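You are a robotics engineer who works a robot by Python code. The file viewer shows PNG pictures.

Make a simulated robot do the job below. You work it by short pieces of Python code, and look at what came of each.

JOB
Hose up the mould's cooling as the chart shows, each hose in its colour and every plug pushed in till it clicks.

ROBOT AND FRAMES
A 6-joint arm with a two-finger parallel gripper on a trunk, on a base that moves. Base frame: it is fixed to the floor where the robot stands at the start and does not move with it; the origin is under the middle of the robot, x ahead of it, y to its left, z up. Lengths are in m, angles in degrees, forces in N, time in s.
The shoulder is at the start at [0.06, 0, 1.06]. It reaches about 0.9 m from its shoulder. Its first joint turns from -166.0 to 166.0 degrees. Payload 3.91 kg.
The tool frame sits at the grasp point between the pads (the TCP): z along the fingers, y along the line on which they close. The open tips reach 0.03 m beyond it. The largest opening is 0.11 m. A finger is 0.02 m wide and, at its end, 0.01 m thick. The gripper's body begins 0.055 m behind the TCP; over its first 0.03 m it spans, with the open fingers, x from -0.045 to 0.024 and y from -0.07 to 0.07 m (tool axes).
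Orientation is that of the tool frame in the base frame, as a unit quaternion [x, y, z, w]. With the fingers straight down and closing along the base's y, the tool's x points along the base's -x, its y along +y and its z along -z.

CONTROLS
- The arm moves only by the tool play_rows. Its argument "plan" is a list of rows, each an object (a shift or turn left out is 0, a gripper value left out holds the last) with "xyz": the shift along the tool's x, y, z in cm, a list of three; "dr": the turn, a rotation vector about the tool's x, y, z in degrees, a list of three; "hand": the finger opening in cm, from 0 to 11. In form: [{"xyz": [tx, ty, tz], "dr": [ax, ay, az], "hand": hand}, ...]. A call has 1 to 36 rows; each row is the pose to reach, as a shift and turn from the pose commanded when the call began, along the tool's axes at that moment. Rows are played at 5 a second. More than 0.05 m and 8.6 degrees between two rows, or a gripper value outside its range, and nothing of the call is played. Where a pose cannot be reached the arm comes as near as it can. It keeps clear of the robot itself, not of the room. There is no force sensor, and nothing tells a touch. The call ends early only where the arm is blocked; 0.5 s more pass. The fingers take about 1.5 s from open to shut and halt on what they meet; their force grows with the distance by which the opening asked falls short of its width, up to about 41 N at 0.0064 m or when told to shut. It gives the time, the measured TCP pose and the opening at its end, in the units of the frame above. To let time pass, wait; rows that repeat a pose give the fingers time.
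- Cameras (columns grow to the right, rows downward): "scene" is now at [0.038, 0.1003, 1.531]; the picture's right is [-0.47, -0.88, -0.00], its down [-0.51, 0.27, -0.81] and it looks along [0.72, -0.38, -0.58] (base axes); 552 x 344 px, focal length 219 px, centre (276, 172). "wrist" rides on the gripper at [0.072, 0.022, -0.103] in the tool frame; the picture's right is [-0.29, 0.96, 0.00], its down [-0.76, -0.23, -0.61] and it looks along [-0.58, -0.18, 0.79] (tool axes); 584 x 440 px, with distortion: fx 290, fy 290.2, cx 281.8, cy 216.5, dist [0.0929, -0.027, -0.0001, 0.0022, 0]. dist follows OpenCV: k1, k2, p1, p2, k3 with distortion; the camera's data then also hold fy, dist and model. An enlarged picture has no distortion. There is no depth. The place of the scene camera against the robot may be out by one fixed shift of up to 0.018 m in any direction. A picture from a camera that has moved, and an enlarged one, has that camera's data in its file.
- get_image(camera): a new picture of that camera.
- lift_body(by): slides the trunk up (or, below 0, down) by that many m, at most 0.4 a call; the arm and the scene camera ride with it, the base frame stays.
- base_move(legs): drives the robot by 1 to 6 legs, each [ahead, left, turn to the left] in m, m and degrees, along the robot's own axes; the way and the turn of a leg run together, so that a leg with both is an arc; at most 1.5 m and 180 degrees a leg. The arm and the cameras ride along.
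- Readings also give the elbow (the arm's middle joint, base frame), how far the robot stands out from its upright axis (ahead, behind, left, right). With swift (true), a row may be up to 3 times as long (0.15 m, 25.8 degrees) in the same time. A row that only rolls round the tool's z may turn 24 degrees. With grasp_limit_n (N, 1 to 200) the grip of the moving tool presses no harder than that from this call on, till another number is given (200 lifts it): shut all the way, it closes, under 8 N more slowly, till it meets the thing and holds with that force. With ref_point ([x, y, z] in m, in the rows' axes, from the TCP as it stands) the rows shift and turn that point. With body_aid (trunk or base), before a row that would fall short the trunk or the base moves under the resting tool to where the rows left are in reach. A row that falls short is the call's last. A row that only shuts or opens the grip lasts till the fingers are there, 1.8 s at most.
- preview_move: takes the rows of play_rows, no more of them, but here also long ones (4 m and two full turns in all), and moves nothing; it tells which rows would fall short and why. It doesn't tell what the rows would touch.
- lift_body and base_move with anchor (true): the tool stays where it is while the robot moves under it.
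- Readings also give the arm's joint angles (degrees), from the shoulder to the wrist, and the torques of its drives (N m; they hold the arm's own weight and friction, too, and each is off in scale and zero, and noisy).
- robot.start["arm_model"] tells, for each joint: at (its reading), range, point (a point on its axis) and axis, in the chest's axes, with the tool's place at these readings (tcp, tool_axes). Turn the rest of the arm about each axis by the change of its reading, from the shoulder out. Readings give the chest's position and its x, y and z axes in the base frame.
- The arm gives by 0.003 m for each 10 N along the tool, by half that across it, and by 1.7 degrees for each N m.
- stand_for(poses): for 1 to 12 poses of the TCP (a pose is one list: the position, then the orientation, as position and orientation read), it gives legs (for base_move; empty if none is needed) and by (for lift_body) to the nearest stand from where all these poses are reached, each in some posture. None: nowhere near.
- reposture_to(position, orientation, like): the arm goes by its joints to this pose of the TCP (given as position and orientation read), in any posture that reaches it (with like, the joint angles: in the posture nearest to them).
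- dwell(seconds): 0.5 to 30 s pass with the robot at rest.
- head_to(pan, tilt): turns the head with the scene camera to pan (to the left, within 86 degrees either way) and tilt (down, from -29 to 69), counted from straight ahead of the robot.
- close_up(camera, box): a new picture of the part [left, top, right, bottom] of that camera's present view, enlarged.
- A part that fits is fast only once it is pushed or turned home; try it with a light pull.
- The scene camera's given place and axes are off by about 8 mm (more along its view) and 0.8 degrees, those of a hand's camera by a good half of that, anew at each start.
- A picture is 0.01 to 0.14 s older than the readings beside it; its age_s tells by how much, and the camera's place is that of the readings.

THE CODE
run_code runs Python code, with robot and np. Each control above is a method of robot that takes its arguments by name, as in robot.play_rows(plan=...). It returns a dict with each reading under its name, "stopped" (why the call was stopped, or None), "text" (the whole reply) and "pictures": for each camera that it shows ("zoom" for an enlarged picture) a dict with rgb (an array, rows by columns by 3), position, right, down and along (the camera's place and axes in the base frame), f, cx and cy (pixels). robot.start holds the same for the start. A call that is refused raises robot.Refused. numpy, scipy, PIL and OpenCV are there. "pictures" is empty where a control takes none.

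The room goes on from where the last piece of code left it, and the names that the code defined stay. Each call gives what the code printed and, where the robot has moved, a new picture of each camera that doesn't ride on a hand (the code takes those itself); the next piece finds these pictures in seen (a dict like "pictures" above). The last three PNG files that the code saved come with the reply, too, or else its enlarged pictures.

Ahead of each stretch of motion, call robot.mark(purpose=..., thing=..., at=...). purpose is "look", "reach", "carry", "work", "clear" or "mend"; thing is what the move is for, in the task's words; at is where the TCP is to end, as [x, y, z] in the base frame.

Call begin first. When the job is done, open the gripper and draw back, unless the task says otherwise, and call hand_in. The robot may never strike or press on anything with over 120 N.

Request:
begin()

```text
The code runs in /workdir/runs/start0.
time_s: 0.0
position: [0.2113, -0.3375, 1.2562]
orientation: [0.0, 1.0, 0.0, 0.0]
grip_width: 0.1102
joint angles: [66.0, 10.0, 0.0, 68.4, 0.0, 101.6, -66.0]
joint torques: [-0.33, -9.17, 0.19, -7.18, -0.03, 0.1, -0.04]
elbow: [0.0735, -0.0338, 1.4243]
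trunk travel left (down, up): [-0.5, 0.09]
robot x, y, heading: [0.0035, -0.0023, -0.1]
stands out: [0.296, 0.296, 0.296, 0.407]
chest position: [-0.0002, 0.0009, 1.0596]
chest axes: [[1.0, 0.0, 0.0], [0.0, 1.0, 0.0002], [0.0, -0.0002, 1.0]]
head pan, tilt: [-28.1, 35.4]
at 0 s; pictures: scene
```

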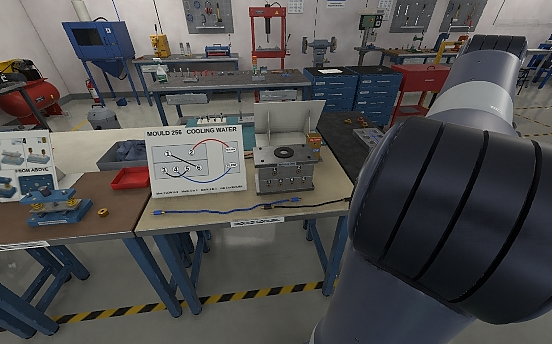

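```python
import json
from PIL import Image
print({k:v for k,v in robot.start.items() if k not in('pictures','text')})
p=robot.start['pictures']['scene']
print({k:v for k,v in p.items() if k!='rgb'})
def sv(r,name,cam=None):
    pics=r['pictures']; k=cam or list(pics)[0]
    Image.fromarray(pics[k]['rgb']).save(name); return pics[k]
z1=sv(robot.close_up(camera='scene',box=[140,115,255,205]),'a.png')
z2=sv(robot.close_up(camera='scene',box=[235,95,345,205]),'b.png')
z3=sv(robot.close_up(camera='scene',box=[130,160,370,250]),'c.png')
print(z1['rgb'].shape,{k:v for k,v in z1.items() if k!='rgb'})
```

```text
{'stopped': None, 'time_s': 0.0, 'position': [0.2113, -0.3375, 1.2562], 'orientation': [0.0, 1.0, 0.0, 0.0], 'grip_width': 0.1102, 'joint angles': [66.0, 10.0, 0.0, 68.4, 0.0, 101.6, -66.0], 'joint torques': [-0.33, -9.17, 0.19, -7.18, -0.03, 0.1, -0.04], 'elbow': [0.0735, -0.0338, 1.4243], 'trunk travel left (down, up)': [-0.5, 0.09], 'robot x, y, heading': [0.0035, -0.0023, -0.1], 'stands out': [0.296, 0.296, 0.296, 0.407], 'chest position': [-0.0002, 0.0009, 1.0596], 'chest axes': [[1.0, 0.0, 0.0], [0.0, 1.0, 0.0002], [0.0, -0.0002, 1.0]], 'head pan, tilt': [-28.1, 35.4], 'arm_model': {'at': [65.95, 10.04, 0.0, 68.4, 0.0, 101.57, -65.95], 'range': [[-164.0, 164.0], [-84.0, 118.0], [0.0, 0.0], [2.0, 152.0], [-164.0, 164.0], [-115.0, 115.0], [-172.0, 172.0]], 'point': [[0.06, 0.0001, -0.1655], [0.06, 0.0002, 0.0002], [0.0678, -0.0172, 0.1077], [0.0738, -0.0307, 0.3638], [0.1192, -0.1324, 0.356], [0.2104, -0.3368, 0.4019], [0.2104, -0.3368, 0.3319]], 'axis': [[0.0, -0.0002, -1.0], [0.9132, 0.4075, -0.0001], [0.0, 0.0, 0.0], [0.9132, 0.4075, -0.0001], [0.3992, -0.8946, 0.2007], [0.9132, 0.4075, -0.0001], [-0.0001, -0.0002, -1.0]], 'slides': [False, False, False, False,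 False, False, False], 'tcp': [0.2104, -0.3369, 0.1969], 'tool_axes': [[-1.0, 0.0, 0.0001], [0.0, 1.0, -0.0002], [-0.0001, -0.0002, -1.0]]}}
{'position': array([0.038 , 0.1003, 1.531 ]), 'right': array([-4.710e-01, -8.821e-01, -1.000e-04]), 'down': array([-0.5112,  0.2731, -0.8149]), 'along': array([ 0.7189, -0.3838, -0.5795]), 'f': 219.3, 'cx': 276.0, 'cy': 172.0, 'age_s': 0.018}
(344, 552, 3) {'position': array([0.038 , 0.1003, 1.531 ]), 'right': array([-4.710e-01, -8.821e-01, -1.000e-04]), 'down': array([-0.5112,  0.2731, -0.8149]), 'along': array([ 0.7189, -0.3838, -0.5795]), 'f': 838.4, 'cx': 576.0, 'cy': 217.9, 'age_s': 0.018}
at 0 s; pictures: a.png, b.png, c.png
```

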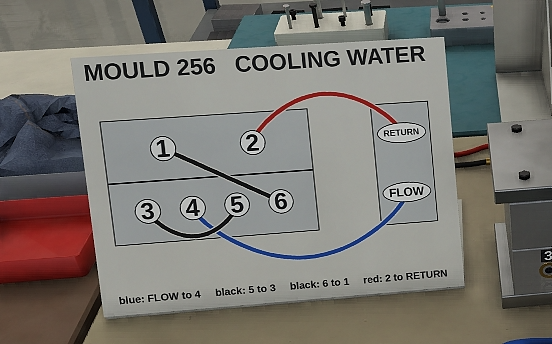

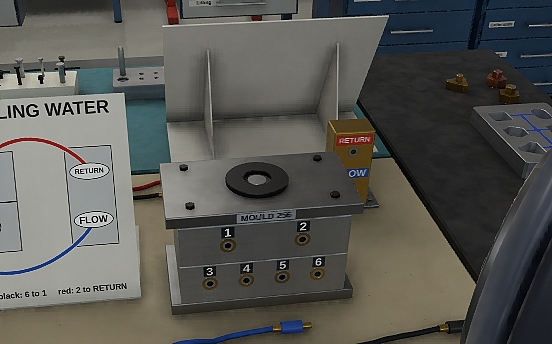

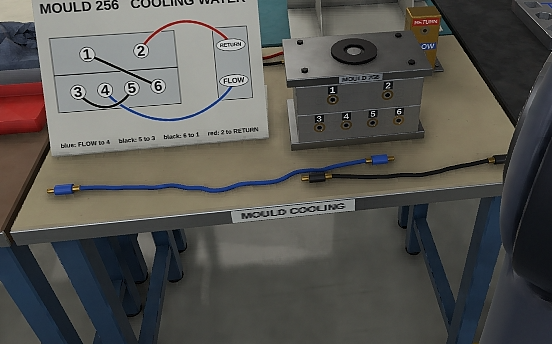

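```python
z1=sv(robot.close_up(camera='scene',box=[200,110,292,168]),'a.png')
z2=sv(robot.close_up(camera='scene',box=[245,140,337,198]),'b.png')
z3=sv(robot.close_up(camera='scene',box=[250,175,360,235]),'c.png')
```

```text
at 0 s; pictures: a.png, b.png, c.png
```

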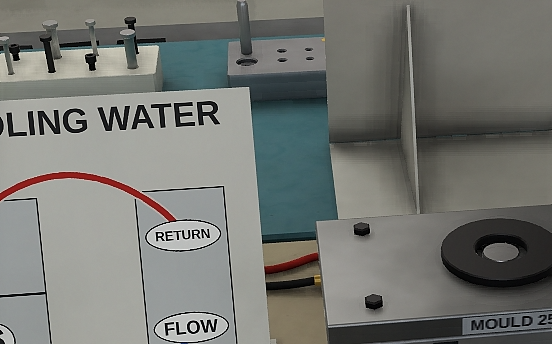

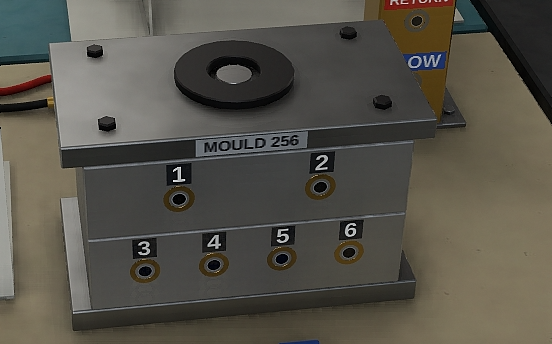

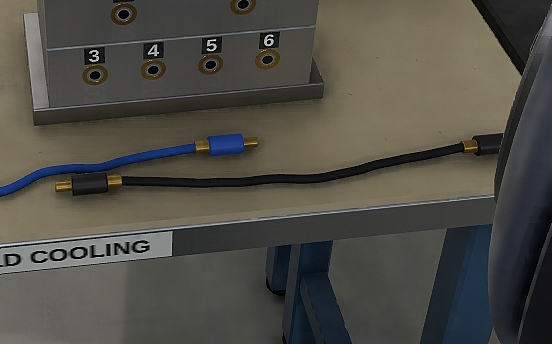

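```python
w=sv(robot.get_image(camera='wrist'),'a.png')
print({k:v for k,v in w.items() if k!='rgb'})
z2=sv(robot.close_up(camera='scene',box=[0,60,276,232]),'b.png')
z3=sv(robot.close_up(camera='scene',box=[200,60,476,232]),'c.png')
```

```text
{'position': array([ 0.1391, -0.3149,  1.3587]), 'right': array([ 2.909e-01,  9.568e-01, -1.000e-04]), 'down': array([ 0.76  , -0.231 ,  0.6075]), 'along': array([ 0.5812, -0.1768, -0.7943]), 'f': 290.0, 'cx': 281.8, 'cy': 216.5, 'fy': 290.2, 'dist': array([ 0.0929, -0.027 , -0.0001,  0.0022,  0.    ]), 'model': 'radial', 'age_s': 0.041}
at 0 s; pictures: a.png, b.png, c.png
```

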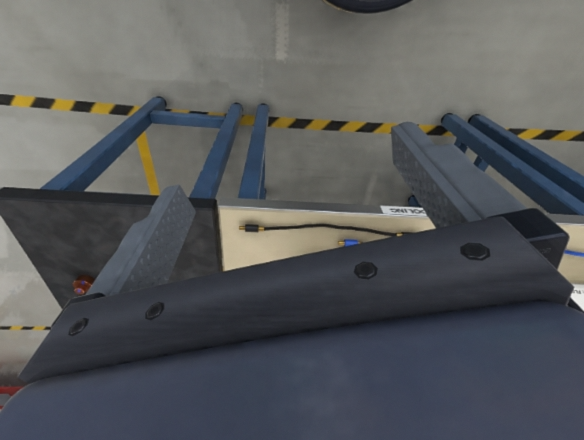

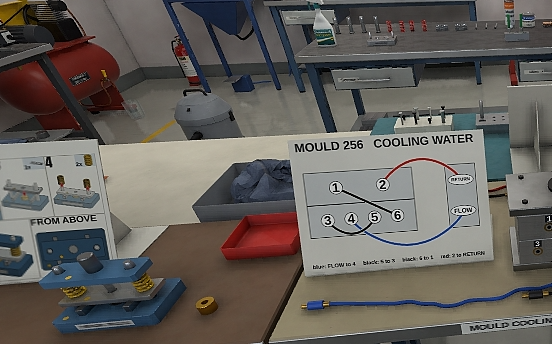

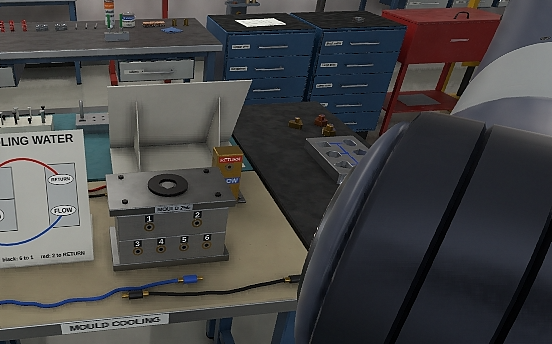

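```python
import cv2
from scipy.spatial.transform import Rotation as Rot
np.set_printoptions(precision=4,suppress=True,linewidth=150)
def ray(p,u,v):
    if 'dist' in p and p.get('dist') is not None:
        K=np.array([[p['f'],0,p['cx']],[0,p.get('fy',p['f']),p['cy']],[0,0,1.]])
        x,y=cv2.undistortPoints(np.array([[[u,v]]],float),K,np.array(p['dist'],float))[0,0]
    else:
        x=(u-p['cx'])/p['f']; y=(v-p['cy'])/p['f']
    d=x*np.array(p['right'])+y*np.array(p['down'])+np.array(p['along'])
    return np.array(p['position']),d/np.linalg.norm(d)
def onz(p,u,v,z):
    o,d=ray(p,u,v); return o+d*(z-o[2])/d[2]
def onplane(p,u,v,P,n):
    o,d=ray(p,u,v); return o+d*np.dot(np.array(P)-o,n)/np.dot(d,n)
def tri(obs):
    A=np.zeros((3,3));b=np.zeros(3);R=[]
    for p,u,v in obs:
        o,d=ray(p,u,v);M=np.eye(3)-np.outer(d,d);A+=M;b+=M@o;R.append((o,M))
    X=np.linalg.solve(A,b)
    return X,[round(float(np.linalg.norm(M@(X-o))),4) for o,M in R]
def proj(p,X):
    d=np.array(X)-p['position'];x=d@p['right']/(d@p['along']);y=d@p['down']/(d@p['along'])
    if 'dist' in p and p.get('dist') is not None:
        k1,k2,p1,p2,k3=p['dist'];r2=x*x+y*y;s=1+k1*r2+k2*r2*r2+k3*r2**3
        x,y=x*s+2*p1*x*y+p2*(r2+2*x*x),y*s+p1*(r2+2*y*y)+2*p2*x*y
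    return np.array([p['f']*x+p['cx'],p.get('fy',p['f'])*y+p['cy']])
s_h=sv(robot.close_up(camera='scene',box=[250,175,360,235]),'a.png')
w_h=sv(robot.close_up(camera='wrist',box=[210,170,440,290]),'b.png')
s_m=robot.close_up(camera='scene',box=[245,140,337,198])['pictures']['zoom']
s_0=robot.start['pictures']['scene']
```

```text
at 0 s; pictures: a.png, b.png
```

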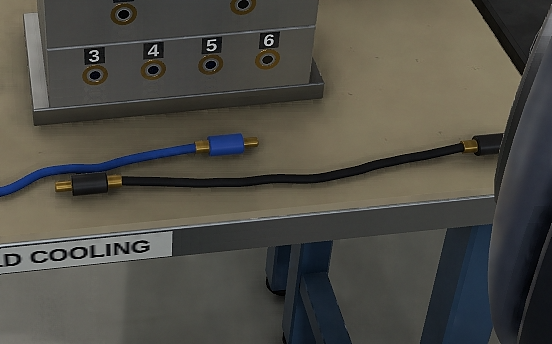

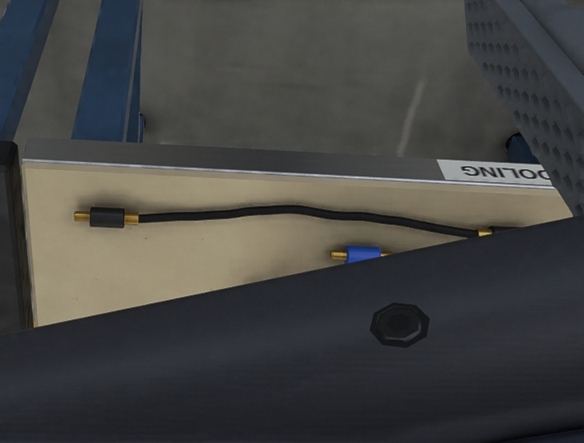

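```python
print('blue tip',tri([(s_h,257,141),(w_h,331,255)]))
print('black R ferrule end',tri([(s_h,463,148),(w_h,139,219)]))
print('black L ferrule end',tri([(s_h,122,181),(w_h,479,233)]))
print('label corner',tri([(s_h,172,230),(w_h,437,160)]),tri([(s_h,172,230),(w_h,444,180)]))
for z in (0.80,0.85):
  print(z)
  for n,(u,v) in dict(tableFL=(135,232),tableFR=(350,209),blueL=(157,212),blueR=(295,203),mouldFL=(256,195),mouldFR=(314,190),chartFL=(152,198),chartFR=(247,190),hoseback=(250,151),backedge=(250,150),backR=(327,146)).items():
    print(n,onz(s_0,u,v,z))
```

```text
blue tip (array([ 0.598 , -0.3231,  0.8888]), [0.0071, 0.0071])
black R ferrule end (array([ 0.501 , -0.4623,  0.9013]), [0.0057, 0.0057])
black L ferrule end (array([ 0.6112, -0.2   ,  0.887 ]), [0.0072, 0.0072])
label corner (array([ 0.5556, -0.2202,  0.8612]), [0.0151, 0.0151]) (array([ 0.5614, -0.2192,  0.8678]), [0.0064, 0.0064])
0.8
tableFL [0.8414 0.3354 0.8   ]
tableFR [ 0.521  -0.5475  0.8   ]
blueL [0.9228 0.2456 0.8   ]
blueR [ 0.6755 -0.3433  0.8   ]
mouldFL [ 0.8166 -0.2017  0.8   ]
mouldFR [ 0.7112 -0.4812  0.8   ]
chartFL [1.0378 0.2596 0.8   ]
chartFR [ 0.874  -0.1765  0.8   ]
hoseback [ 1.2387 -0.3449  0.8   ]
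backedge [ 1.2511 -0.35    0.8   ]
backR [ 1.0522 -0.8402  0.8   ]
0.85
tableFL [0.7865 0.3193 0.85  ]
tableFR [ 0.4879 -0.5032  0.85  ]
blueL [0.8623 0.2356 0.85  ]
blueR [ 0.6319 -0.313   0.85  ]
mouldFL [ 0.7633 -0.181   0.85  ]
mouldFR [ 0.6652 -0.4415  0.85  ]
chartFL [0.9694 0.2487 0.85  ]
chartFR [ 0.8168 -0.1575  0.85  ]
hoseback [ 1.1566 -0.3144  0.85  ]
backedge [ 1.1682 -0.3192  0.85  ]
backR [ 0.9828 -0.7759  0.85  ]
at 0 s; pictures: none, as the robot has not moved
```

```python
ZT=0.878
s_c=robot.close_up(camera='scene',box=[130,160,370,250])['pictures']['zoom']
A=onz(s_c,12,232,ZT);B=onz(s_c,502,182,ZT)
d=(A-B);d/=np.linalg.norm(d);print(A,B,np.degrees(np.arctan2(-d[0],d[1])))
V=d;U=np.array([d[1],-d[0],0])
def uv(X): return np.array([X@U,X@V,X[2]])
for n,(u,v) in dict(tableFL=(12,232),tableFR=(502,182),blueL=(47,191),blueR=(395,157),blackL=(302,179),mouldFL=(291,150),mouldFR=(424,138),chartFL=(51,156),chartFR=(270,138),backR=(456,35)).items():
    print(n,uv(onz(s_c,u,v,ZT)))
for n,(u,v) in dict(mFL=(73,330),mFR=(415,298),manifbaseFR=(466,127),manifFR=(444,121),red=(45,80),blk=(50,103),back=(30,65),backR=(488,32)).items():
    print(n,uv(onz(s_m,u,v,ZT)))
P0=onz(s_m,73,330,ZT)+U*0.015
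for n,(u,v) in dict(p1=(179,199),p2=(321,187),p3=(146,271),p4=(214,264),p5=(282,258),p6=(349,252)).items():
    print(n,uv(onplane(s_m,u,v,P0,U)))
P0=onz(s_m,73,330,ZT)
for n,(u,v) in dict(topFL=(60,148),topFR=(436,120),topFLb=(62,167)).items():
    print(n,uv(onplane(s_m,u,v,P0,U)))
print('cam',uv(s_0['position']))
sv(robot.close_up(camera='scene',box=[280,110,350,170]),'a.png')
sv(robot.close_up(camera='scene',box=[100,190,360,344]),'b.png');
```

```text
[0.7601 0.3095 0.878 ] [ 0.4714 -0.4705  0.878 ] -20.313056902793097
tableFL [0.6054 0.5541 0.878 ]
tableFR [ 0.6054 -0.2776  0.878 ]
blueL [0.6932 0.5275 0.878 ]
blueR [ 0.6965 -0.1019  0.878 ]
blackL [0.6618 0.0788 0.878 ]
mouldFL [0.7435 0.0936 0.878 ]
mouldFR [ 0.7435 -0.1723  0.878 ]
chartFL [0.7886 0.5498 0.878 ]
chartFR [0.7852 0.1329 0.878 ]
backR [ 1.148  -0.3761  0.878 ]
mFL [0.742  0.0925 0.878 ]
mFR [ 0.7432 -0.1727  0.878 ]
manifbaseFR [ 0.9753 -0.2876  0.878 ]
manifFR [ 0.9881 -0.2704  0.878 ]
red [1.1141 0.0959 0.878 ]
blk [1.0703 0.0932 0.878 ]
back [1.1456 0.1094 0.878 ]
backR [ 1.1497 -0.3671  0.878 ]
p1 [0.757  0.0097 0.9807]
p2 [ 0.757  -0.095   0.9813]
p3 [0.757  0.0349 0.9166]
p4 [ 0.757  -0.0166  0.9177]
p5 [ 0.757  -0.0687  0.9179]
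p6 [ 0.757  -0.1206  0.9181]
topFL [0.742  0.093  1.0423]
topFR [ 0.742  -0.1703  1.0421]
topFLb [0.742  0.0925 1.0266]
cam [0.0008 0.1073 1.531 ]
at 0 s; pictures: a.png, b.png
```

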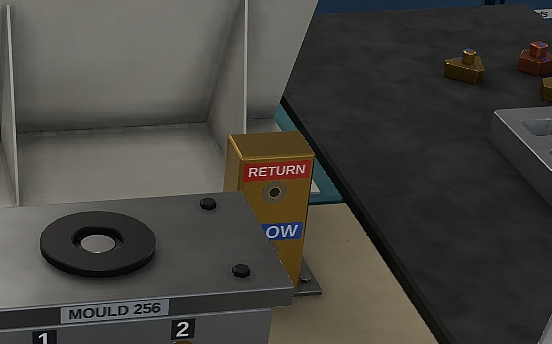

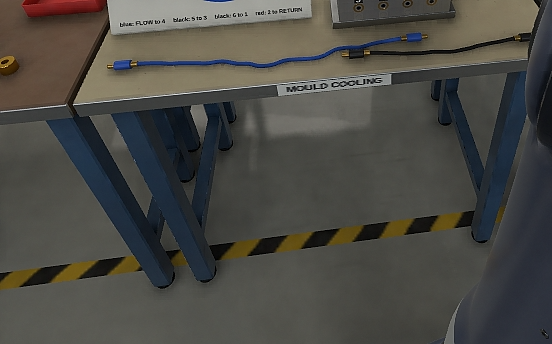

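```python
AM=robot.start['arm_model']
q0=np.array(AM['at']);JP=np.array(AM['point']);JA=np.array(AM['axis']);RNG=np.array(AM['range'])
T0=np.eye(4);T0[:3,:3]=np.array(AM['tool_axes']).T;T0[:3,3]=AM['tcp']
IDX=[0,1,3,4,5,6]
def fk(q,allj=False):
    T=np.eye(4);pts=[]
    for i in IDX:
        pts.append((T@np.r_[JP[i],1])[:3])
        a=JA[i]/np.linalg.norm(JA[i]);R=Rot.from_rotvec(a*np.radians(q[i]-q0[i])).as_matrix()
        M=np.eye(4);M[:3,:3]=R;M[:3,3]=JP[i]-R@JP[i];T=T@M
    return (T@T0,np.array(pts)) if allj else T@T0
print(fk(np.zeros(7),True))
# wrist cam in tool frame
Rt=Rot.from_quat(robot.start['orientation']).as_matrix();Pt=np.array(robot.start['position'])
def totool(p,Pt,Rt):
    q=dict(p);q['position']=Rt.T@(p['position']-Pt)
    for k in('right','down','along'):q[k]=Rt.T@p[k]
    return q
wt=totool(w,Pt,Rt);print({k:wt[k] for k in('position','right','down','along')})
for n,(u,v) in dict(railL=(62,312),railR=(505,216),railL2=(20,378),railR2=(572,300),carR=(568,232),carR2=(540,210)).items():
    print(n,onplane(wt,u,v,[0.024,0,0],[1,0,0]),onplane(wt,u,v,[0,0,-0.055],[0,0,1]))
for n,(u,v) in dict(a=(178,185),b=(195,210),c=(165,188),d=(392,127),e=(415,122),f=(392,165)).items():
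    print(n,onplane(wt,u,v,[0,0,0.03],[0,0,1]))
w_open=w
a=sv(robot.close_up(camera='wrist',box=[40,150,260,340]),'a.png')
b=sv(robot.close_up(camera='wrist',box=[364,100,584,320]),'b.png')
fa_open,fb_open=totool(a,Pt,Rt),totool(b,Pt,Rt)
```

```text
(array([[ 1.    ,  0.0001, -0.0001,  0.0598],
       [-0.0001,  1.    ,  0.0001,  0.0003],
       [ 0.0001, -0.0001,  1.    ,  0.9052],
       [ 0.    ,  0.    ,  0.    ,  1.    ]]), array([[ 0.06  ,  0.0001, -0.1655],
       [ 0.0599,  0.0002,  0.0002],
       [ 0.0299,  0.0002,  0.3641],
       [ 0.0599,  0.0003,  0.4717],
       [ 0.0598,  0.0003,  0.7002],
       [ 0.0598,  0.0003,  0.7702]]))
{'position': array([ 0.0722,  0.0226, -0.1025]), 'right': array([-0.2909,  0.9568,  0.0001]), 'down': array([-0.76  , -0.231 , -0.6075]), 'along': array([-0.5812, -0.1768,  0.7943])}
railL [ 0.024  -0.0522 -0.0548] [ 0.0242 -0.0519 -0.055 ]
railR [ 0.024   0.0546 -0.0542] [ 0.0248  0.0541 -0.055 ]
railL2 [ 0.024  -0.0507 -0.0712] [-0.0008 -0.0885 -0.055 ]
railR2 [ 0.024   0.0525 -0.0738] [-0.0075  0.072  -0.055 ]
carR [ 0.024   0.0604 -0.0611] [ 0.0169  0.066  -0.055 ]
carR2 [ 0.024   0.0603 -0.0545] [ 0.0245  0.0599 -0.055 ]
a [ 0.0111 -0.0531  0.03  ]
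b [-0.0062 -0.0522  0.03  ]
c [ 0.0114 -0.0605  0.03  ]
d [0.0099 0.0563 0.03  ]
e [0.0091 0.066  0.03  ]
f [-0.0098  0.0551  0.03  ]
at 0 s; pictures: a.png, b.png
```

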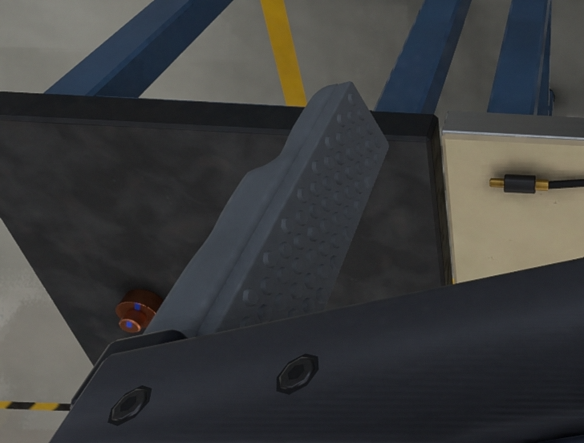

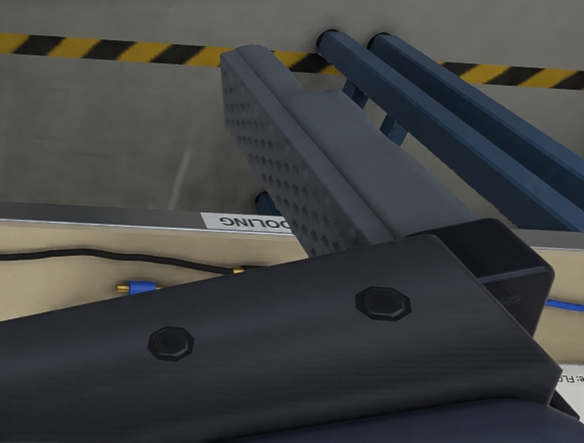

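```python
Z=np.array([0,0,1.])
def W(u,v,z): return u*U+v*V+z*Z
def ndir(a): a=np.radians(a); return np.cos(a)*U+np.sin(a)*V
def toolR(yaw,th,roll=0):
    n=ndir(yaw);t=np.radians(th)
    z=n*np.sin(t)-Z*np.cos(t);x=-n*np.cos(t)-Z*np.sin(t);y=np.cross(z,x)
    return Rot.from_rotvec(n*np.radians(roll)).as_matrix()@np.c_[x,y,z]
L1=np.hypot(0.03,0.364);A1=np.arctan2(-0.03,0.364);L2=np.hypot(0.03,0.336);A2=np.arctan2(0.03,0.336)
def ik(P,R,chestP,chestR,flip=False):
    p=chestR.T@(P-chestP);Rl=chestR.T@R
    wc=p-0.205*Rl[:,2]-np.array([0.06,0,0])
    j1=-np.arctan2(wc[1],wc[0]);r=np.hypot(wc[0],wc[1]);D=np.hypot(r,wc[2])
    c=(D*D-L1*L1-L2*L2)/(2*L1*L2)
    if abs(c)>1: return None
    e=np.arccos(c);j2=np.arctan2(r,wc[2])-np.arctan2(L2*np.sin(e),L1+L2*np.cos(e))-A1;j4=e+A1-A2
    R3=Rot.from_euler('ZY',[-j1,j2+j4]).as_matrix()
    a,b,c=Rot.from_matrix(R3.T@Rl).as_euler('ZYZ')
    q=np.degrees([j1,j2,0,j4,a,b,c])
    if flip: q[4]=(q[4]+360)%360-180;q[5]*=-1;q[6]=(q[6]+360)%360-180
    return q
print(ik(Pt,Rt,np.array(robot.start['chest position']),np.eye(3)))
print('chart top',uv(onplane(s_0,147,127,W(0,0.55,0),V)),uv(onplane(s_0,241,124,W(0,0.133,0),V)))
def tcp_for(G,R,d=0.029): return G-d*R[:,2]
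poses={'blueR':(W(.687,-.07,ZT+.009),-82),'FLOW':(W(.97,-.24,ZT+.05),0),'FLOWpre':(W(.86,-.25,ZT+.07),0),'blueL':(W(.70,.13,ZT+.009),90),'p3':(W(.74,.035,ZT+.04),0),'p3pre':(W(.69,.035,ZT+.045),0),'p5':(W(.74,-.069,ZT+.04),0),'p5pre':(W(.69,-.069,ZT+.04),0),'AL':(W(.652,.05,ZT+.009),90),'AR':(W(.65,-.29,ZT+.009),-85)}
import warnings;warnings.filterwarnings('ignore')
for (bu,bv,h) in [(0.15,0.1,1.06),(0.15,0.1,0.93),(0.2,0.1,0.93),(0.2,-0.05,0.93),(0.2,0.0,0.88),(0.22,0.15,1.06)]:
    cP=W(bu,bv,h);cR=np.c_[U,V,Z];print(bu,bv,h)
    for k,(G,yaw) in poses.items():
        R=toolR(yaw,40);q=ik(tcp_for(G,R),R,cP,cR);print('  ',k,None if q is None else q.round(0))
```

```text
[ 65.8822  10.3032   0.      68.109    0.     101.5878 -65.8822]
chart top [0.9759 0.55   1.131 ] [0.8057 0.133  1.1929]
0.15 0.1 1.06
   blueR [  3.  47.   0.  89. -55.  51. 118.]
   FLOW [ 29.  86.   0.   1.  21.  59. -35.]
   FLOWpre [ 35.  61.   0.  49.  34.  42. -55.]
   blueL [  14.   52.    0.   78.   42.   68. -127.]
   p3 [ 10.  36.   0. 103.  82.   6. -89.]
   p3pre [  11.   30.    0.  113.  110.    8. -119.]
   p5 [ 24.  39.   0.  97.  69.  16. -87.]
   p5pre [  27.   35.    0.  106.   82.   17. -103.]
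   AL [  24.   50.    0.   83.   38.   71. -135.]
   AR [ 29.  50.   0.  82. -59.  38. 101.]
0.15 0.1 0.93
   blueR [  3.  33.   0.  85. -46.  62. 102.]
   FLOW None
   FLOWpre [ 35.  54.   0.  39.  26.  56. -44.]
   blueL [  14.   40.    0.   74.   39.   80. -116.]
   p3 [ 10.  21.   0.  97.  16.  23. -22.]
   p3pre [ 11.  14.   0. 105.  19.  23. -26.]
   p5 [ 24.  25.   0.  91.  31.  30. -47.]
   p5pre [ 27.  19.   0. 100.  36.  30. -54.]
   AL [  24.   37.    0.   79.   36.   85. -124.]
   AR [ 29.  38.   0.  78. -45.  49.  81.]
0.2 0.1 0.93
   blueR [  3.  27.   0.  95. -47.  60. 104.]
   FLOW [ 31.  65.   0.  20.  22.  61. -36.]
   FLOWpre [ 38.  46.   0.  52.  30.  52. -50.]
   blueL [  15.   33.    0.   85.   39.   78. -120.]
   p3 [ 11.  14.   0. 106.  20.  22. -27.]
   p3pre [ 13.   6.   0. 113.  22.  23. -31.]
   p5 [ 27.  19.   0. 100.  36.  30. -54.]
   p5pre [ 31.  13.   0. 107.  41.  31. -61.]
   AL [  27.   31.    0.   88.   35.   83. -129.]
   AR [ 33.  32.   0.  87. -47.  45.  82.]
0.2 -0.05 0.93
   blueR [-18.  29.   0.  91. -42.  73. 117.]
   FLOW [ 19.  51.   0.  47.  17.  45. -27.]
   FLOWpre [ 24.  34.   0.  72.  24.  39. -38.]
   blueL [  -4.   31.    0.   88.   45.   66. -107.]
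   p3 [-14.  15.   0. 105. -24.  23.  34.]
   p3pre [-17.   7.   0. 113. -27.  24.  38.]
   p5 [  3.  13.   0. 107.   6.  20.  -8.]
   p5pre [  4.   6.   0. 115.   8.  19. -10.]
   AL [   7.   25.    0.   97.   43.   70. -117.]
   AR [ 13.  24.   0.  99. -49.  54. 100.]
0.2 0.0 0.88
   blueR [-11.  23.   0.  90. -42.  74. 108.]
   FLOW [ 23.  53.   0.  35.  18.  56. -28.]
   FLOWpre [ 29.  35.   0.  62.  24.  50. -39.]
   blueL [   3.   27.    0.   84.   42.   75. -106.]
   p3 [ -6.   9.   0. 102.  -8.  30.  12.]
   p3pre [ -7.   1.   0. 109.  -9.  31.  13.]
   p5 [ 12.  10.   0. 101.  15.  31. -22.]
   p5pre [ 14.   2.   0. 109.  17.  31. -26.]
   AL [  14.   22.    0.   92.   39.   81. -116.]
   AR [ 20.  22.   0.  92. -45.  56.  87.]
0.22 0.15 1.06
   blueR [ 10.  41.   0. 102. -64.  43. 123.]
   FLOW [ 36.  73.   0.  27.  29.  50. -49.]
   FLOWpre [ 43.  57.   0.  56.  40.  43. -67.]
   blueL [  22.   47.    0.   90.   40.   67. -136.]
   p3 [  20.   31.    0.  114.  102.   13. -118.]
   p3pre [  24.   25.    0.  122.  108.   16. -127.]
   p5 [  35.   35.    0.  105.   76.   22. -104.]
   p5pre [  40.   32.    0.  112.   82.   25. -114.]
   AL [  34.   46.    0.   91.   34.   71. -144.]
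   AR [ 39.  47.   0.  88. -65.  31. 100.]
at 0 s; pictures: none, as the robot has not moved
```

```python
def show(r):
    print({k:r[k] for k in('stopped','time_s','position','orientation','grip_width','joint angles','robot x, y, heading','chest position','head pan, tilt') if k in r})
R=toolR(-82,40);robot.mark(purpose='reach',thing='blue hose, right plug',at=list(map(float,tcp_for(W(.687,-.07,ZT+.009),R))))
tgt=W(0.2,0.04,0)[:2]-np.array([0.0035,-0.0023]);ph=np.radians(-20.2)
M=np.array([[np.sin(ph),-(1-np.cos(ph))],[1-np.cos(ph),np.sin(ph)]])/ph
al=np.linalg.solve(M,tgt);print(al)
r=robot.base_move(legs=[[float(al[0]),float(al[1]),-20.2]]);show(r)
r=robot.head_to(pan=-8,tilt=44);show(r);last=r
print(uv(np.array(r['chest position'])))
```

```text
[0.2011 0.0056]
{'stopped': None, 'time_s': 1.7, 'position': [0.2787, -0.4204, 1.2569], 'orientation': [0.177, 0.984, 0.0, 0.0], 'grip_width': 0.1102, 'joint angles': [66.0, 10.0, 0.0, 68.4, 0.0, 101.6, -66.0], 'robot x, y, heading': [0.2012, -0.0317, -20.4], 'chest position': [0.1995, -0.0305, 1.0596], 'head pan, tilt': [-28.1, 35.4]}
{'stopped': None, 'time_s': 2.9, 'position': [0.2789, -0.42, 1.2569], 'orientation': [0.177, 0.984, 0.0, 0.0], 'grip_width': 0.1102, 'joint angles': [66.0, 10.0, 0.0, 68.4, 0.0, 101.6, -66.0], 'robot x, y, heading': [0.2013, -0.0316, -20.3], 'chest position': [0.2, -0.0306, 1.0596], 'head pan, tilt': [-8.1, 44.1]}
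[0.1982 0.0407 1.0596]
at 3 s; pictures: scene
```

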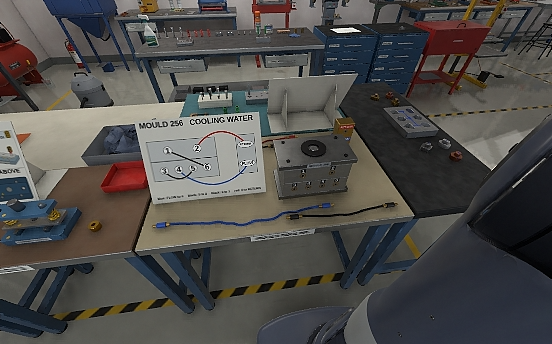

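```python
s_1=seen['scene'];print({k:v for k,v in s_1.items() if k!='rgb'},uv(s_1['position']))
def cu(cam,box,name=None):
    p=robot.close_up(camera=cam,box=[int(x) for x in box])['pictures']['zoom']
    if name: Image.fromarray(p['rgb']).save(name)
    return p
s1a=cu('scene',[268,140,360,198],'a.png')
s1b=cu('scene',[250,110,360,168],'b.png')
s1c=cu('scene',[280,170,410,240],'c.png')
```

```text
{'position': array([0.2871, 0.0843, 1.5148]), 'right': array([-0.4768, -0.879 , -0.0001]), 'down': array([-0.6113,  0.3317, -0.7185]), 'along': array([ 0.6316, -0.3425, -0.6955]), 'f': 219.3, 'cx': 276.0, 'cy': 172.0, 'age_s': 0.029} [0.24   0.1787 1.5148]
at 3 s; pictures: a.png, b.png, c.png
```

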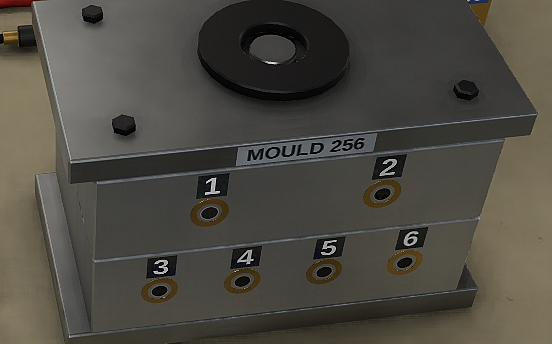

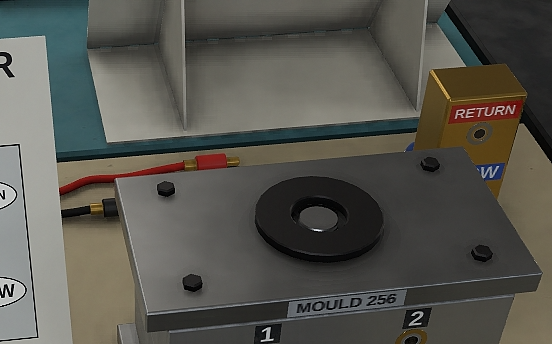

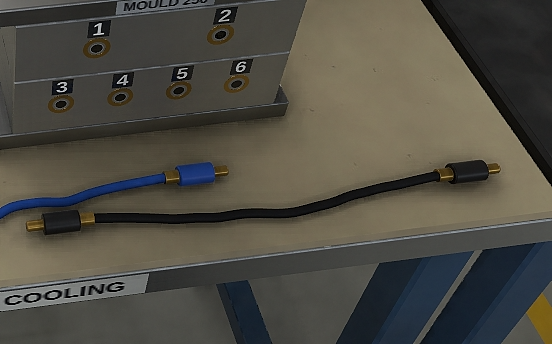

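```python
w1=sv(robot.get_image(camera='wrist'),'a.png')
s1d=cu('scene',[125,105,285,245],'b.png')
s1e=cu('scene',[282,185,342,225],'c.png')
```

```text
at 3 s; pictures: a.png, b.png, c.png
```

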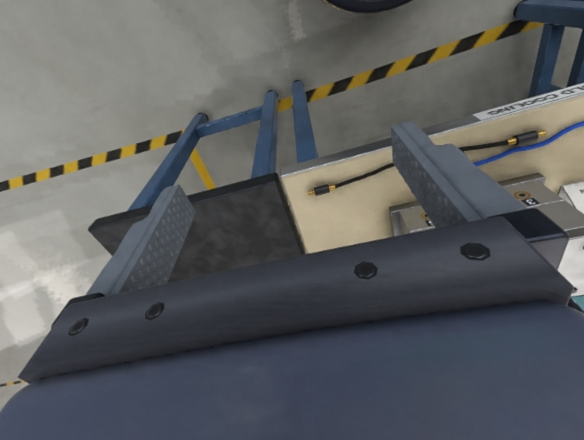

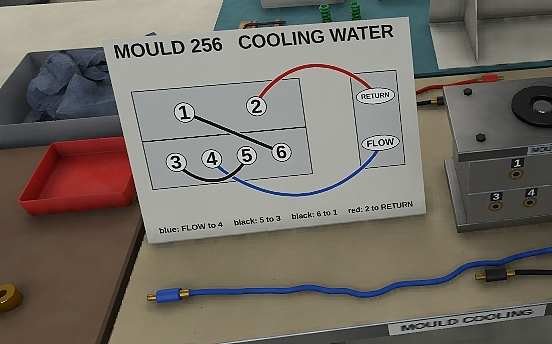

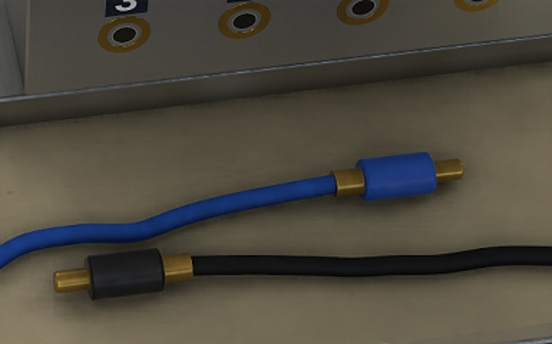

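```python
w1a=cu('wrist',[290,160,390,220],'a.png');w1b=cu('wrist',[470,110,584,210],'b.png')
def T(n,obs):
    X,e=tri(obs);print(n,uv(X),e);return X
for n,a,b in [('p1',(179,199),(210,213)),('p2',(321,187),(382,193)),('p3',(146,271),(160,290)),('p4',(214,264),(242,281)),('p5',(282,258),(324,271)),('p6',(349,252),(405,262)),('topFL',(60,148),(69,163)),('topFR',(436,120),(537,113)),('baseFR',(415,298),(474,305))]:
    T(n,[(s_m,*a),(s1a,*b)])
T('RETURN',[(s_m,417,21),(s1b,480,133)])
T('chartTL',[(s_0,147,127),(s1d,102,41)]);T('chartTR',[(s_0,241,124),(s1d,409,15)])
for n,p,(u,v) in [('blue tip',s1e,(463,168)),('blue sl front',s1e,(434,172)),('blue sl back',s1e,(362,180)),('blue fer',s1e,(333,184)),('AL tip',s1e,(55,281)),('AL front',s1e,(89,278)),('AL back',s1e,(161,269)),('AL fer',s1e,(192,266)),('AR tip',s1c,(499,168)),('AR fer',s1c,(437,176)),('red tip',s1b,(239,161)),('red fer',s1b,(184,166)),('C fer',s1b,(91,209)),('blueL tip',s1d,(147,298)),('blueL fer',s1d,(190,292))]:
    print(n,uv(onz(p,u,v,ZT+0.009)))
```

```text
p1 [0.7526 0.0113 0.983 ] [0.0012, 0.0012]
p2 [ 0.7583 -0.0945  0.9792] [0.0013, 0.0013]
p3 [0.7551 0.0362 0.9173] [0.0013, 0.0013]
p4 [ 0.7535 -0.0148  0.9195] [0.0015, 0.0015]
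p5 [ 0.7553 -0.0674  0.9182] [0.0013, 0.0013]
p6 [ 0.7549 -0.1192  0.9188] [0.0012, 0.0012]
topFL [0.7501 0.0942 1.0359] [0.0016, 0.0016]
topFR [ 0.7585 -0.1762  1.0307] [0.0006, 0.0006]
baseFR [ 0.7578 -0.1777  0.8646] [0.0007, 0.0007]
RETURN [ 0.9953 -0.2351  0.9811] [0.0009, 0.0009]
chartTL [0.7914 0.4703 1.2085] [0.0044, 0.0044]
chartTR [0.9338 0.1377 1.1385] [0.0008, 0.0008]
blue tip [ 0.6875 -0.0935  0.887 ]
blue sl front [ 0.6872 -0.081   0.887 ]
blue sl back [ 0.6874 -0.0503  0.887 ]
blue fer [ 0.6872 -0.0379  0.887 ]
AL tip [0.6569 0.0838 0.887 ]
AL front [0.6563 0.0702 0.887 ]
AL back [0.6564 0.0412 0.887 ]
AL fer [0.6561 0.0288 0.887 ]
AR tip [ 0.6571 -0.3199  0.887 ]
AR fer [ 0.6567 -0.2642  0.887 ]
red tip [ 1.1139 -0.0543  0.887 ]
red fer [1.1133 0.0007 0.887 ]
C fer [1.0579 0.0987 0.887 ]
blueL tip [0.6863 0.5237 0.887 ]
blueL fer [0.6877 0.4688 0.887 ]
at 3 s; pictures: a.png, b.png
```

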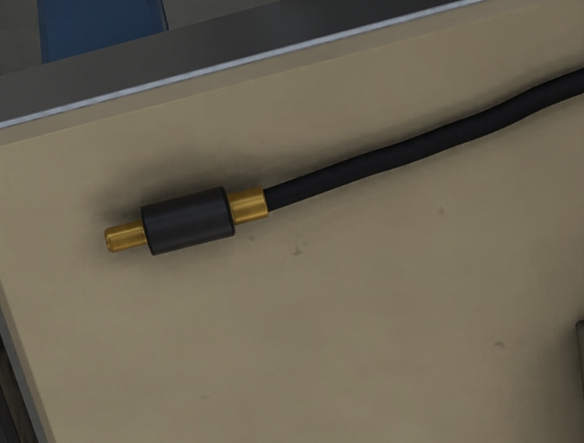

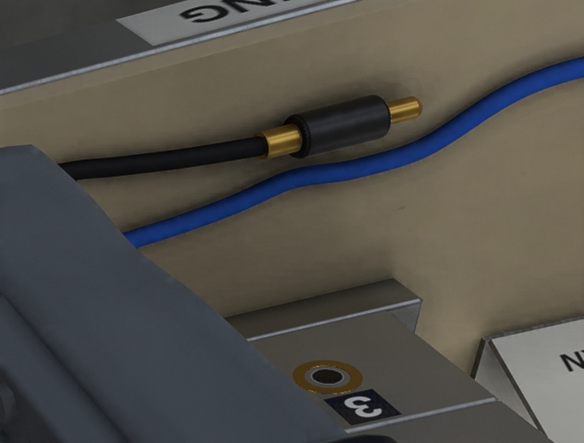

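```python
T('AR tip',[(w1a,107,240),(s1c,499,168)]);T('AR fer',[(w1a,266,201),(s1c,437,176)]);T('AR fer ww',[(w1a,266,201),(w_h,139,219)])
T('AL tip',[(w1b,420,107),(s1e,55,281)]);T('AL fer',[(w1b,264,146),(s1e,192,266)]);T('AL fer ww',[(w1b,264,146),(w_h,479,233)])
T('p3',[(w1b,327,377),(s1a,160,290)])
for n,p,(u,v) in [('AR tip',w1a,(107,240)),('AR fer',w1a,(266,201)),('AL tip',w1b,(420,107)),('AL fer',w1b,(264,146))]:
    print(n,uv(onz(p,u,v,ZT+0.009)))
X=onz(w1a,188,220,ZT+.009);dist=(X-w1a['position'])@w1a['along'];print(dist,w1a['f'],np.hypot(10,49)*dist/w1a['f'])
```

```text
AR tip [ 0.6481 -0.3161  0.8884] [0.0067, 0.0067]
AR fer [ 0.6505 -0.2634  0.8848] [0.0064, 0.0064]
AR fer ww [ 0.6638 -0.2626  0.8526] [0.0002, 0.0002]
AL tip [0.657  0.0824 0.8755] [0.0063, 0.0063]
AL fer [0.6556 0.027  0.8769] [0.006, 0.006]
AL fer ww [0.6702 0.0456 0.8432] [0.0002, 0.0002]
p3 [0.7434 0.0391 0.9186] [0.0074, 0.0074]
AR tip [ 0.641 -0.316  0.887]
AR fer [ 0.6414 -0.2637  0.887 ]
AL tip [0.642  0.0714 0.887 ]
AL fer [0.6419 0.0186 0.887 ]
0.5555597577043013 1718.1 0.016171086041175387
at 3 s; pictures: none, as the robot has not moved
```

```python
from scipy.interpolate import PchipInterpolator,CubicSpline
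from scipy.spatial.transform import RotationSpline,Slerp
CMD={}
def meas(r): return np.array(r['position']),Rot.from_quat(r['orientation']).as_matrix()
def resync(r):
    CMD['P'],CMD['R']=meas(r)
def path(wps,hand=None,vmax=0.032,wmax=6.5,nmin=3,ease=True):
    Ps=[CMD['P']]+[np.array(w[0]) for w in wps];Rs=[CMD['R']]+[w[1] for w in wps]
    rr=Rot.from_matrix(np.array(Rs))
    c=[max(np.linalg.norm(Ps[i+1]-Ps[i])/vmax,np.degrees((rr[i].inv()*rr[i+1]).magnitude())/wmax,1e-3) for i in range(len(wps))]
    t=np.r_[0,np.cumsum(c)]
    fp=PchipInterpolator(t,np.array([uv(p) for p in Ps])) ;fr=RotationSpline(t,rr) if len(wps)>1 else Slerp(t,rr)
    ts=np.linspace(0,t[-1],400);pp=fp(ts);qq=fr(np.clip(ts,0,t[-1]))
    ds=np.maximum(np.linalg.norm(np.diff(pp,axis=0),axis=1)/vmax,np.degrees((qq[:-1].inv()*qq[1:]).magnitude())/wmax)+1e-9
    S=np.r_[0,np.cumsum(ds)]
    n=max(nmin,int(np.ceil(S[-1]+(2 if ease else 0))))
    k=np.arange(1,n+1)-0.5
    wv=np.minimum(1,np.minimum(k,n-k)/2.0) if ease else np.ones(n)
    s=np.cumsum(wv)/wv.sum();tt=np.clip(np.interp(s*S[-1],S,ts),0,t[-1])
    out=[]
    for i,x in enumerate(tt):
        h=None if hand is None else (hand(s[i]) if callable(hand) else hand)
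        out.append((W(*fp(x)),fr(x).as_matrix(),h))
    return out
def rows(ps):
    o=[]
    for P,R,h in ps:
        d={'xyz':[round(float(x),4) for x in 100*CMD['R'].T@(P-CMD['P'])],'dr':[round(float(x),4) for x in np.degrees(Rot.from_matrix(CMD['R'].T@R).as_rotvec())]}
        if h is not None:d['hand']=round(float(h),3)
        o.append(d)
    return o
def chest():
    return np.array(last['chest position']),np.array(last['chest axes']).T
def check(ps,step=3):
    cP,cR=chest()
    for i,(P,R,h) in enumerate(ps):
        if i%step==0 or i==len(ps)-1:
            q=ik(P,R,cP,cR);print(i,uv(P).round(3),None if q is None else q.round(0))
def play(ps,**kw):
    global last
    for i in range(0,len(ps),36):
        ch=ps[i:i+36]
        r=robot.play_rows(plan=rows(ch),**kw);last=r
        if r['stopped']:
            print('STOPPED',r['text']);resync(r);return r
        CMD['P'],CMD['R']=ch[-1][0],ch[-1][1]
    P,R=meas(r)
    print('t',r['time_s'],'tcp',uv(P),'err mm',(1000*uv(P-CMD['P'])).round(1),'deg',np.degrees(uv(Rot.from_matrix(R@CMD['R'].T).as_rotvec())).round(2),'grip',r['grip_width'],'q',r['joint angles'],'tq',r['joint torques'],'chest z',r['chest position'][2])
    return r
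def wrist(name=None):
    r=robot.get_image(camera='wrist');p=r['pictures']['wrist']
    if name: Image.fromarray(p['rgb']).save(name)
    return p
r=robot.lift_body(by=-0.15);last=r;show(r);resync(r)
ps=path([(W(0.56,-0.21,1.08),toolR(-12,28))],hand=lambda s:11-2*s)
check(ps);print(robot.preview_move(plan=rows(ps))['text'])
r=play(ps)
w2=wrist('a.png')
```

```text
{'stopped': None, 'time_s': 5.3, 'position': [0.2795, -0.4207, 1.1079], 'orientation': [0.177, 0.984, 0.0, 0.0], 'grip_width': 0.1102, 'joint angles': [66.0, 10.0, 0.0, 68.8, 0.0, 101.2, -66.0], 'robot x, y, heading': [0.2013, -0.0316, -20.3], 'chest position': [0.2007, -0.0309, 0.9128], 'head pan, tilt': [-8.1, 44.1]}
0 [ 0.414 -0.294  1.107] [ 66.  10.   0.  69.   1. 100. -65.]
3 [ 0.484 -0.254  1.094] [ 58.   5.   0.  78.  11.  88. -52.]
6 [ 0.554 -0.214  1.081] [ 49.   1.   0.  86.  17.  72. -40.]
7 [ 0.56 -0.21  1.08] [ 48.   0.   0.  87.  17.  70. -39.]
every row is in reach
t 7.4 tcp [ 0.5593 -0.2092  1.0793] err mm [-0.7  0.8 -0.7] deg [-0.21 -0.09  0.07] grip 0.09 q [47.8, 0.3, 0.0, 87.3, 17.1, 69.8, -38.8] tq [-0.1, -6.29, -0.19, -7.81, 0.37, -0.28, -0.05] chest z 0.9128
at 7 s; pictures: scene, a.png
```

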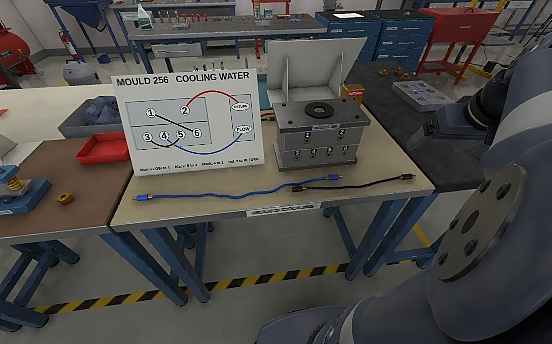

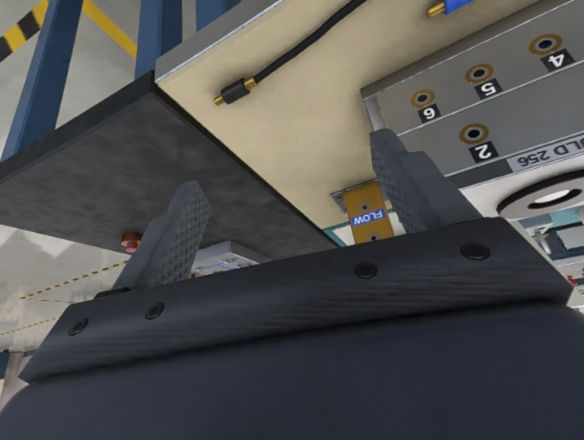

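```python
s_2=seen['scene'];r2=last
w2a=cu('wrist',[400,15,584,165],'a.png')
w2b=cu('wrist',[320,170,420,245],'b.png')
s2h=cu('scene',[410,70,530,170],'c.png')
w2c=cu('wrist',[195,55,295,130]);w2d=cu('wrist',[405,0,505,75])
s2a=cu('scene',[272,115,364,173]);s2c=cu('scene',[280,160,420,205])
```

```text
at 7 s; pictures: a.png, b.png, c.png
```

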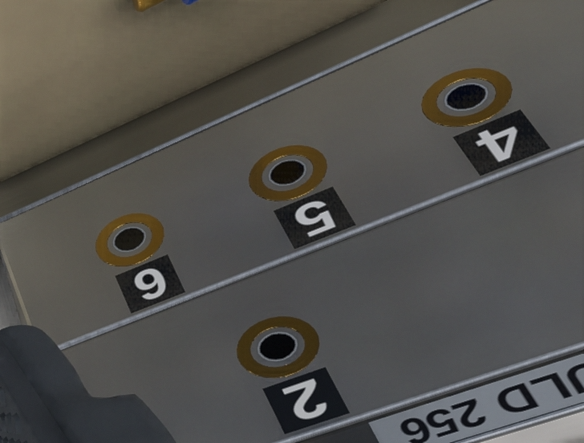

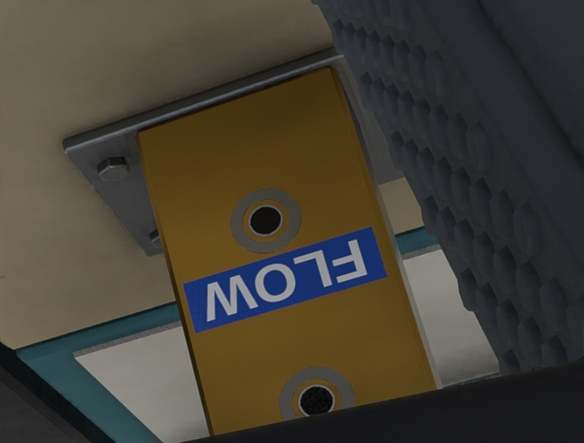

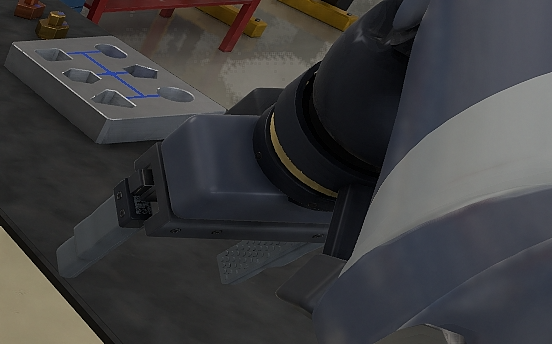

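```python
def save(p,n): Image.fromarray(p['rgb']).save(n)
save(w2c,'a.png');save(w2d,'b.png');save(s2a,'c.png')
```

```text
at 7 s; pictures: a.png, b.png, c.png
```

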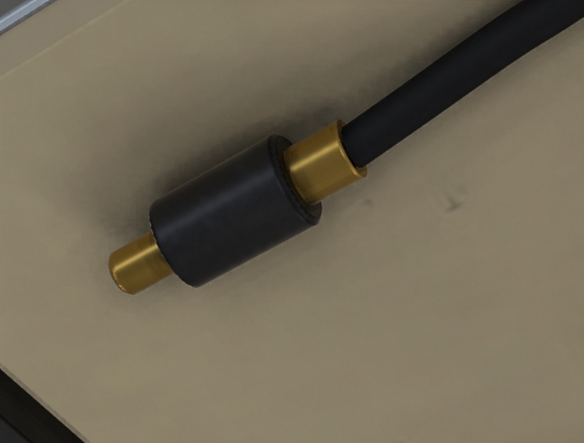

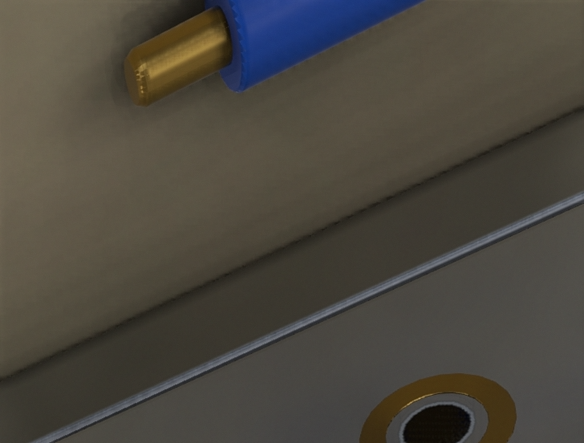

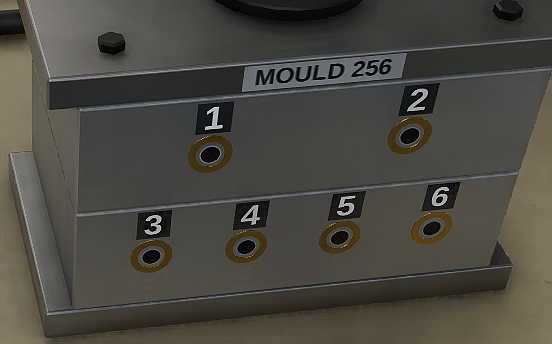

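```python
T('AR fer',[(w1a,266,201),(w2c,353,146)]);T('AR tip',[(w1a,107,240),(w2c,120,273)])
T('spot',[(w1a,297,249),(w2c,455,205)]);T('spot2',[(w1a,251,239),(w2c,368,202)])
T('blue tip',[(w_h,331,255),(w2d,133,77)])
for n,a,b,c in [('p2',(321,187),(382,193),(410,135)),('p3',(146,271),(160,290),(151,256)),('p4',(214,264),(242,281),(246,246)),('p5',(282,258),(324,271),(339,237)),('p6',(349,252),(405,262),(431,228)),('p1',(179,199),(210,213),(210,154))]:
    T(n+' sss',[(s_m,*a),(s1a,*b),(s2a,*c)])
for n,a,c in [('p2',(278,347),(410,135)),('p4',(466,97),(246,246)),('p5',(288,173),(339,237)),('p6',(129,239),(431,228))]:
    T(n+' ws',[(w2a,*a),(s2a,*c)])
    print('   on u=.755',uv(onplane(w2a,*a,W(.755,0,0),U)))
print(uv(w2['position']))
```

```text
AR fer [ 0.6655 -0.2625  0.852 ] [0.0012, 0.0012]
AR tip [ 0.6657 -0.3189  0.8512] [0.0013, 0.0013]
spot [ 0.6943 -0.2551  0.8443] [0.0019, 0.0019]
spot2 [ 0.6857 -0.2703  0.8427] [0.0013, 0.0013]
blue tip [ 0.7266 -0.0762  0.8191] [0.0001, 0.0001]
p2 sss [ 0.7603 -0.0951  0.9773] [0.0016, 0.0011, 0.0005]
p3 sss [0.7591 0.036  0.913 ] [0.0021, 0.0009, 0.0013]
p4 sss [ 0.757  -0.0154  0.9156] [0.0022, 0.0011, 0.0011]
p5 sss [ 0.7592 -0.0683  0.914 ] [0.002, 0.0009, 0.0012]
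p6 sss [ 0.7589 -0.1205  0.9145] [0.0019, 0.0009, 0.0012]
p1 sss [0.7568 0.0108 0.979 ] [0.0019, 0.001, 0.0011]
p2 ws [ 0.7419 -0.0858  0.9806] [0.0082, 0.0082]
   on u=.755 [ 0.755  -0.0794  0.9639]
p4 ws [ 0.742  -0.0102  0.9183] [0.0072, 0.0072]
   on u=.755 [ 0.755  -0.0001  0.899 ]
p5 ws [ 0.7406 -0.0603  0.9197] [0.0072, 0.0072]
   on u=.755 [ 0.755  -0.0527  0.8994]
p6 ws [ 0.7388 -0.1103  0.9212] [0.0075, 0.0075]
   on u=.755 [ 0.755  -0.1055  0.899 ]
[ 0.4537 -0.1642  1.1353]
at 7 s; pictures: none, as the robot has not moved
```

```python
ps=path([(W(0.635,-0.11,0.995),toolR(-50,35))],hand=lambda s:9-3*s)
check(ps);r=play(ps);r3=r
w3=wrist('a.png')
```

```text
0 [ 0.563 -0.206  1.076] [ 47.  -0.   0.  88.  16.  68. -36.]
3 [ 0.598 -0.16   1.038] [30. -2.  0. 98. -1. 53.  1.]
6 [ 0.632 -0.114  0.999] [ 13.   2.   0. 102. -26.  50.  48.]
7 [ 0.635 -0.11   0.995] [ 11.   3.   0. 102. -28.  50.  52.]
t 10.3 tcp [ 0.6344 -0.1083  0.9947] err mm [-0.6  1.7 -0.3] deg [-0.04  0.08 -0.16] grip 0.0597 q [11.0, 2.9, 0.0, 101.9, -28.1, 50.3, 52.5] tq [-0.01, -7.33, 0.18, -7.14, -0.31, -0.41, -0.07] chest z 0.9128
at 10 s; pictures: scene, a.png
```

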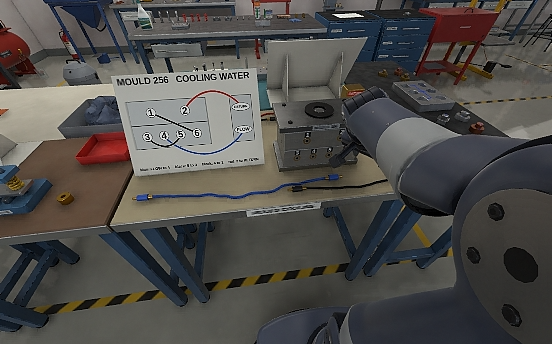

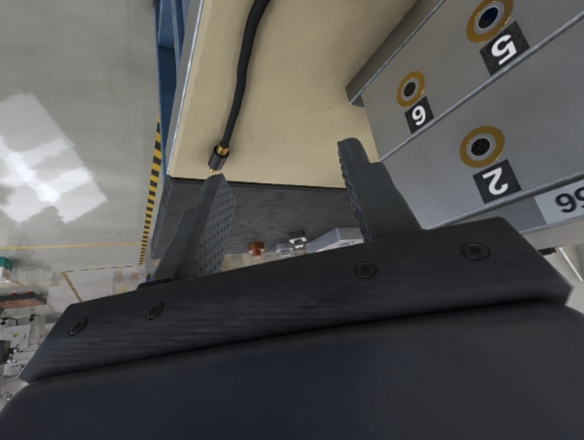

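```python
s_3=seen['scene']
w3a=cu('wrist',[380,0,560,180],'a.png')
w3b=cu('wrist',[190,110,290,185],'b.png')
s3h=cu('scene',[300,85,410,185],'c.png')
w3f1=cu('wrist',[170,160,270,235]);w3f2=cu('wrist',[310,125,410,200])
```

```text
at 10 s; pictures: a.png, b.png, c.png
```

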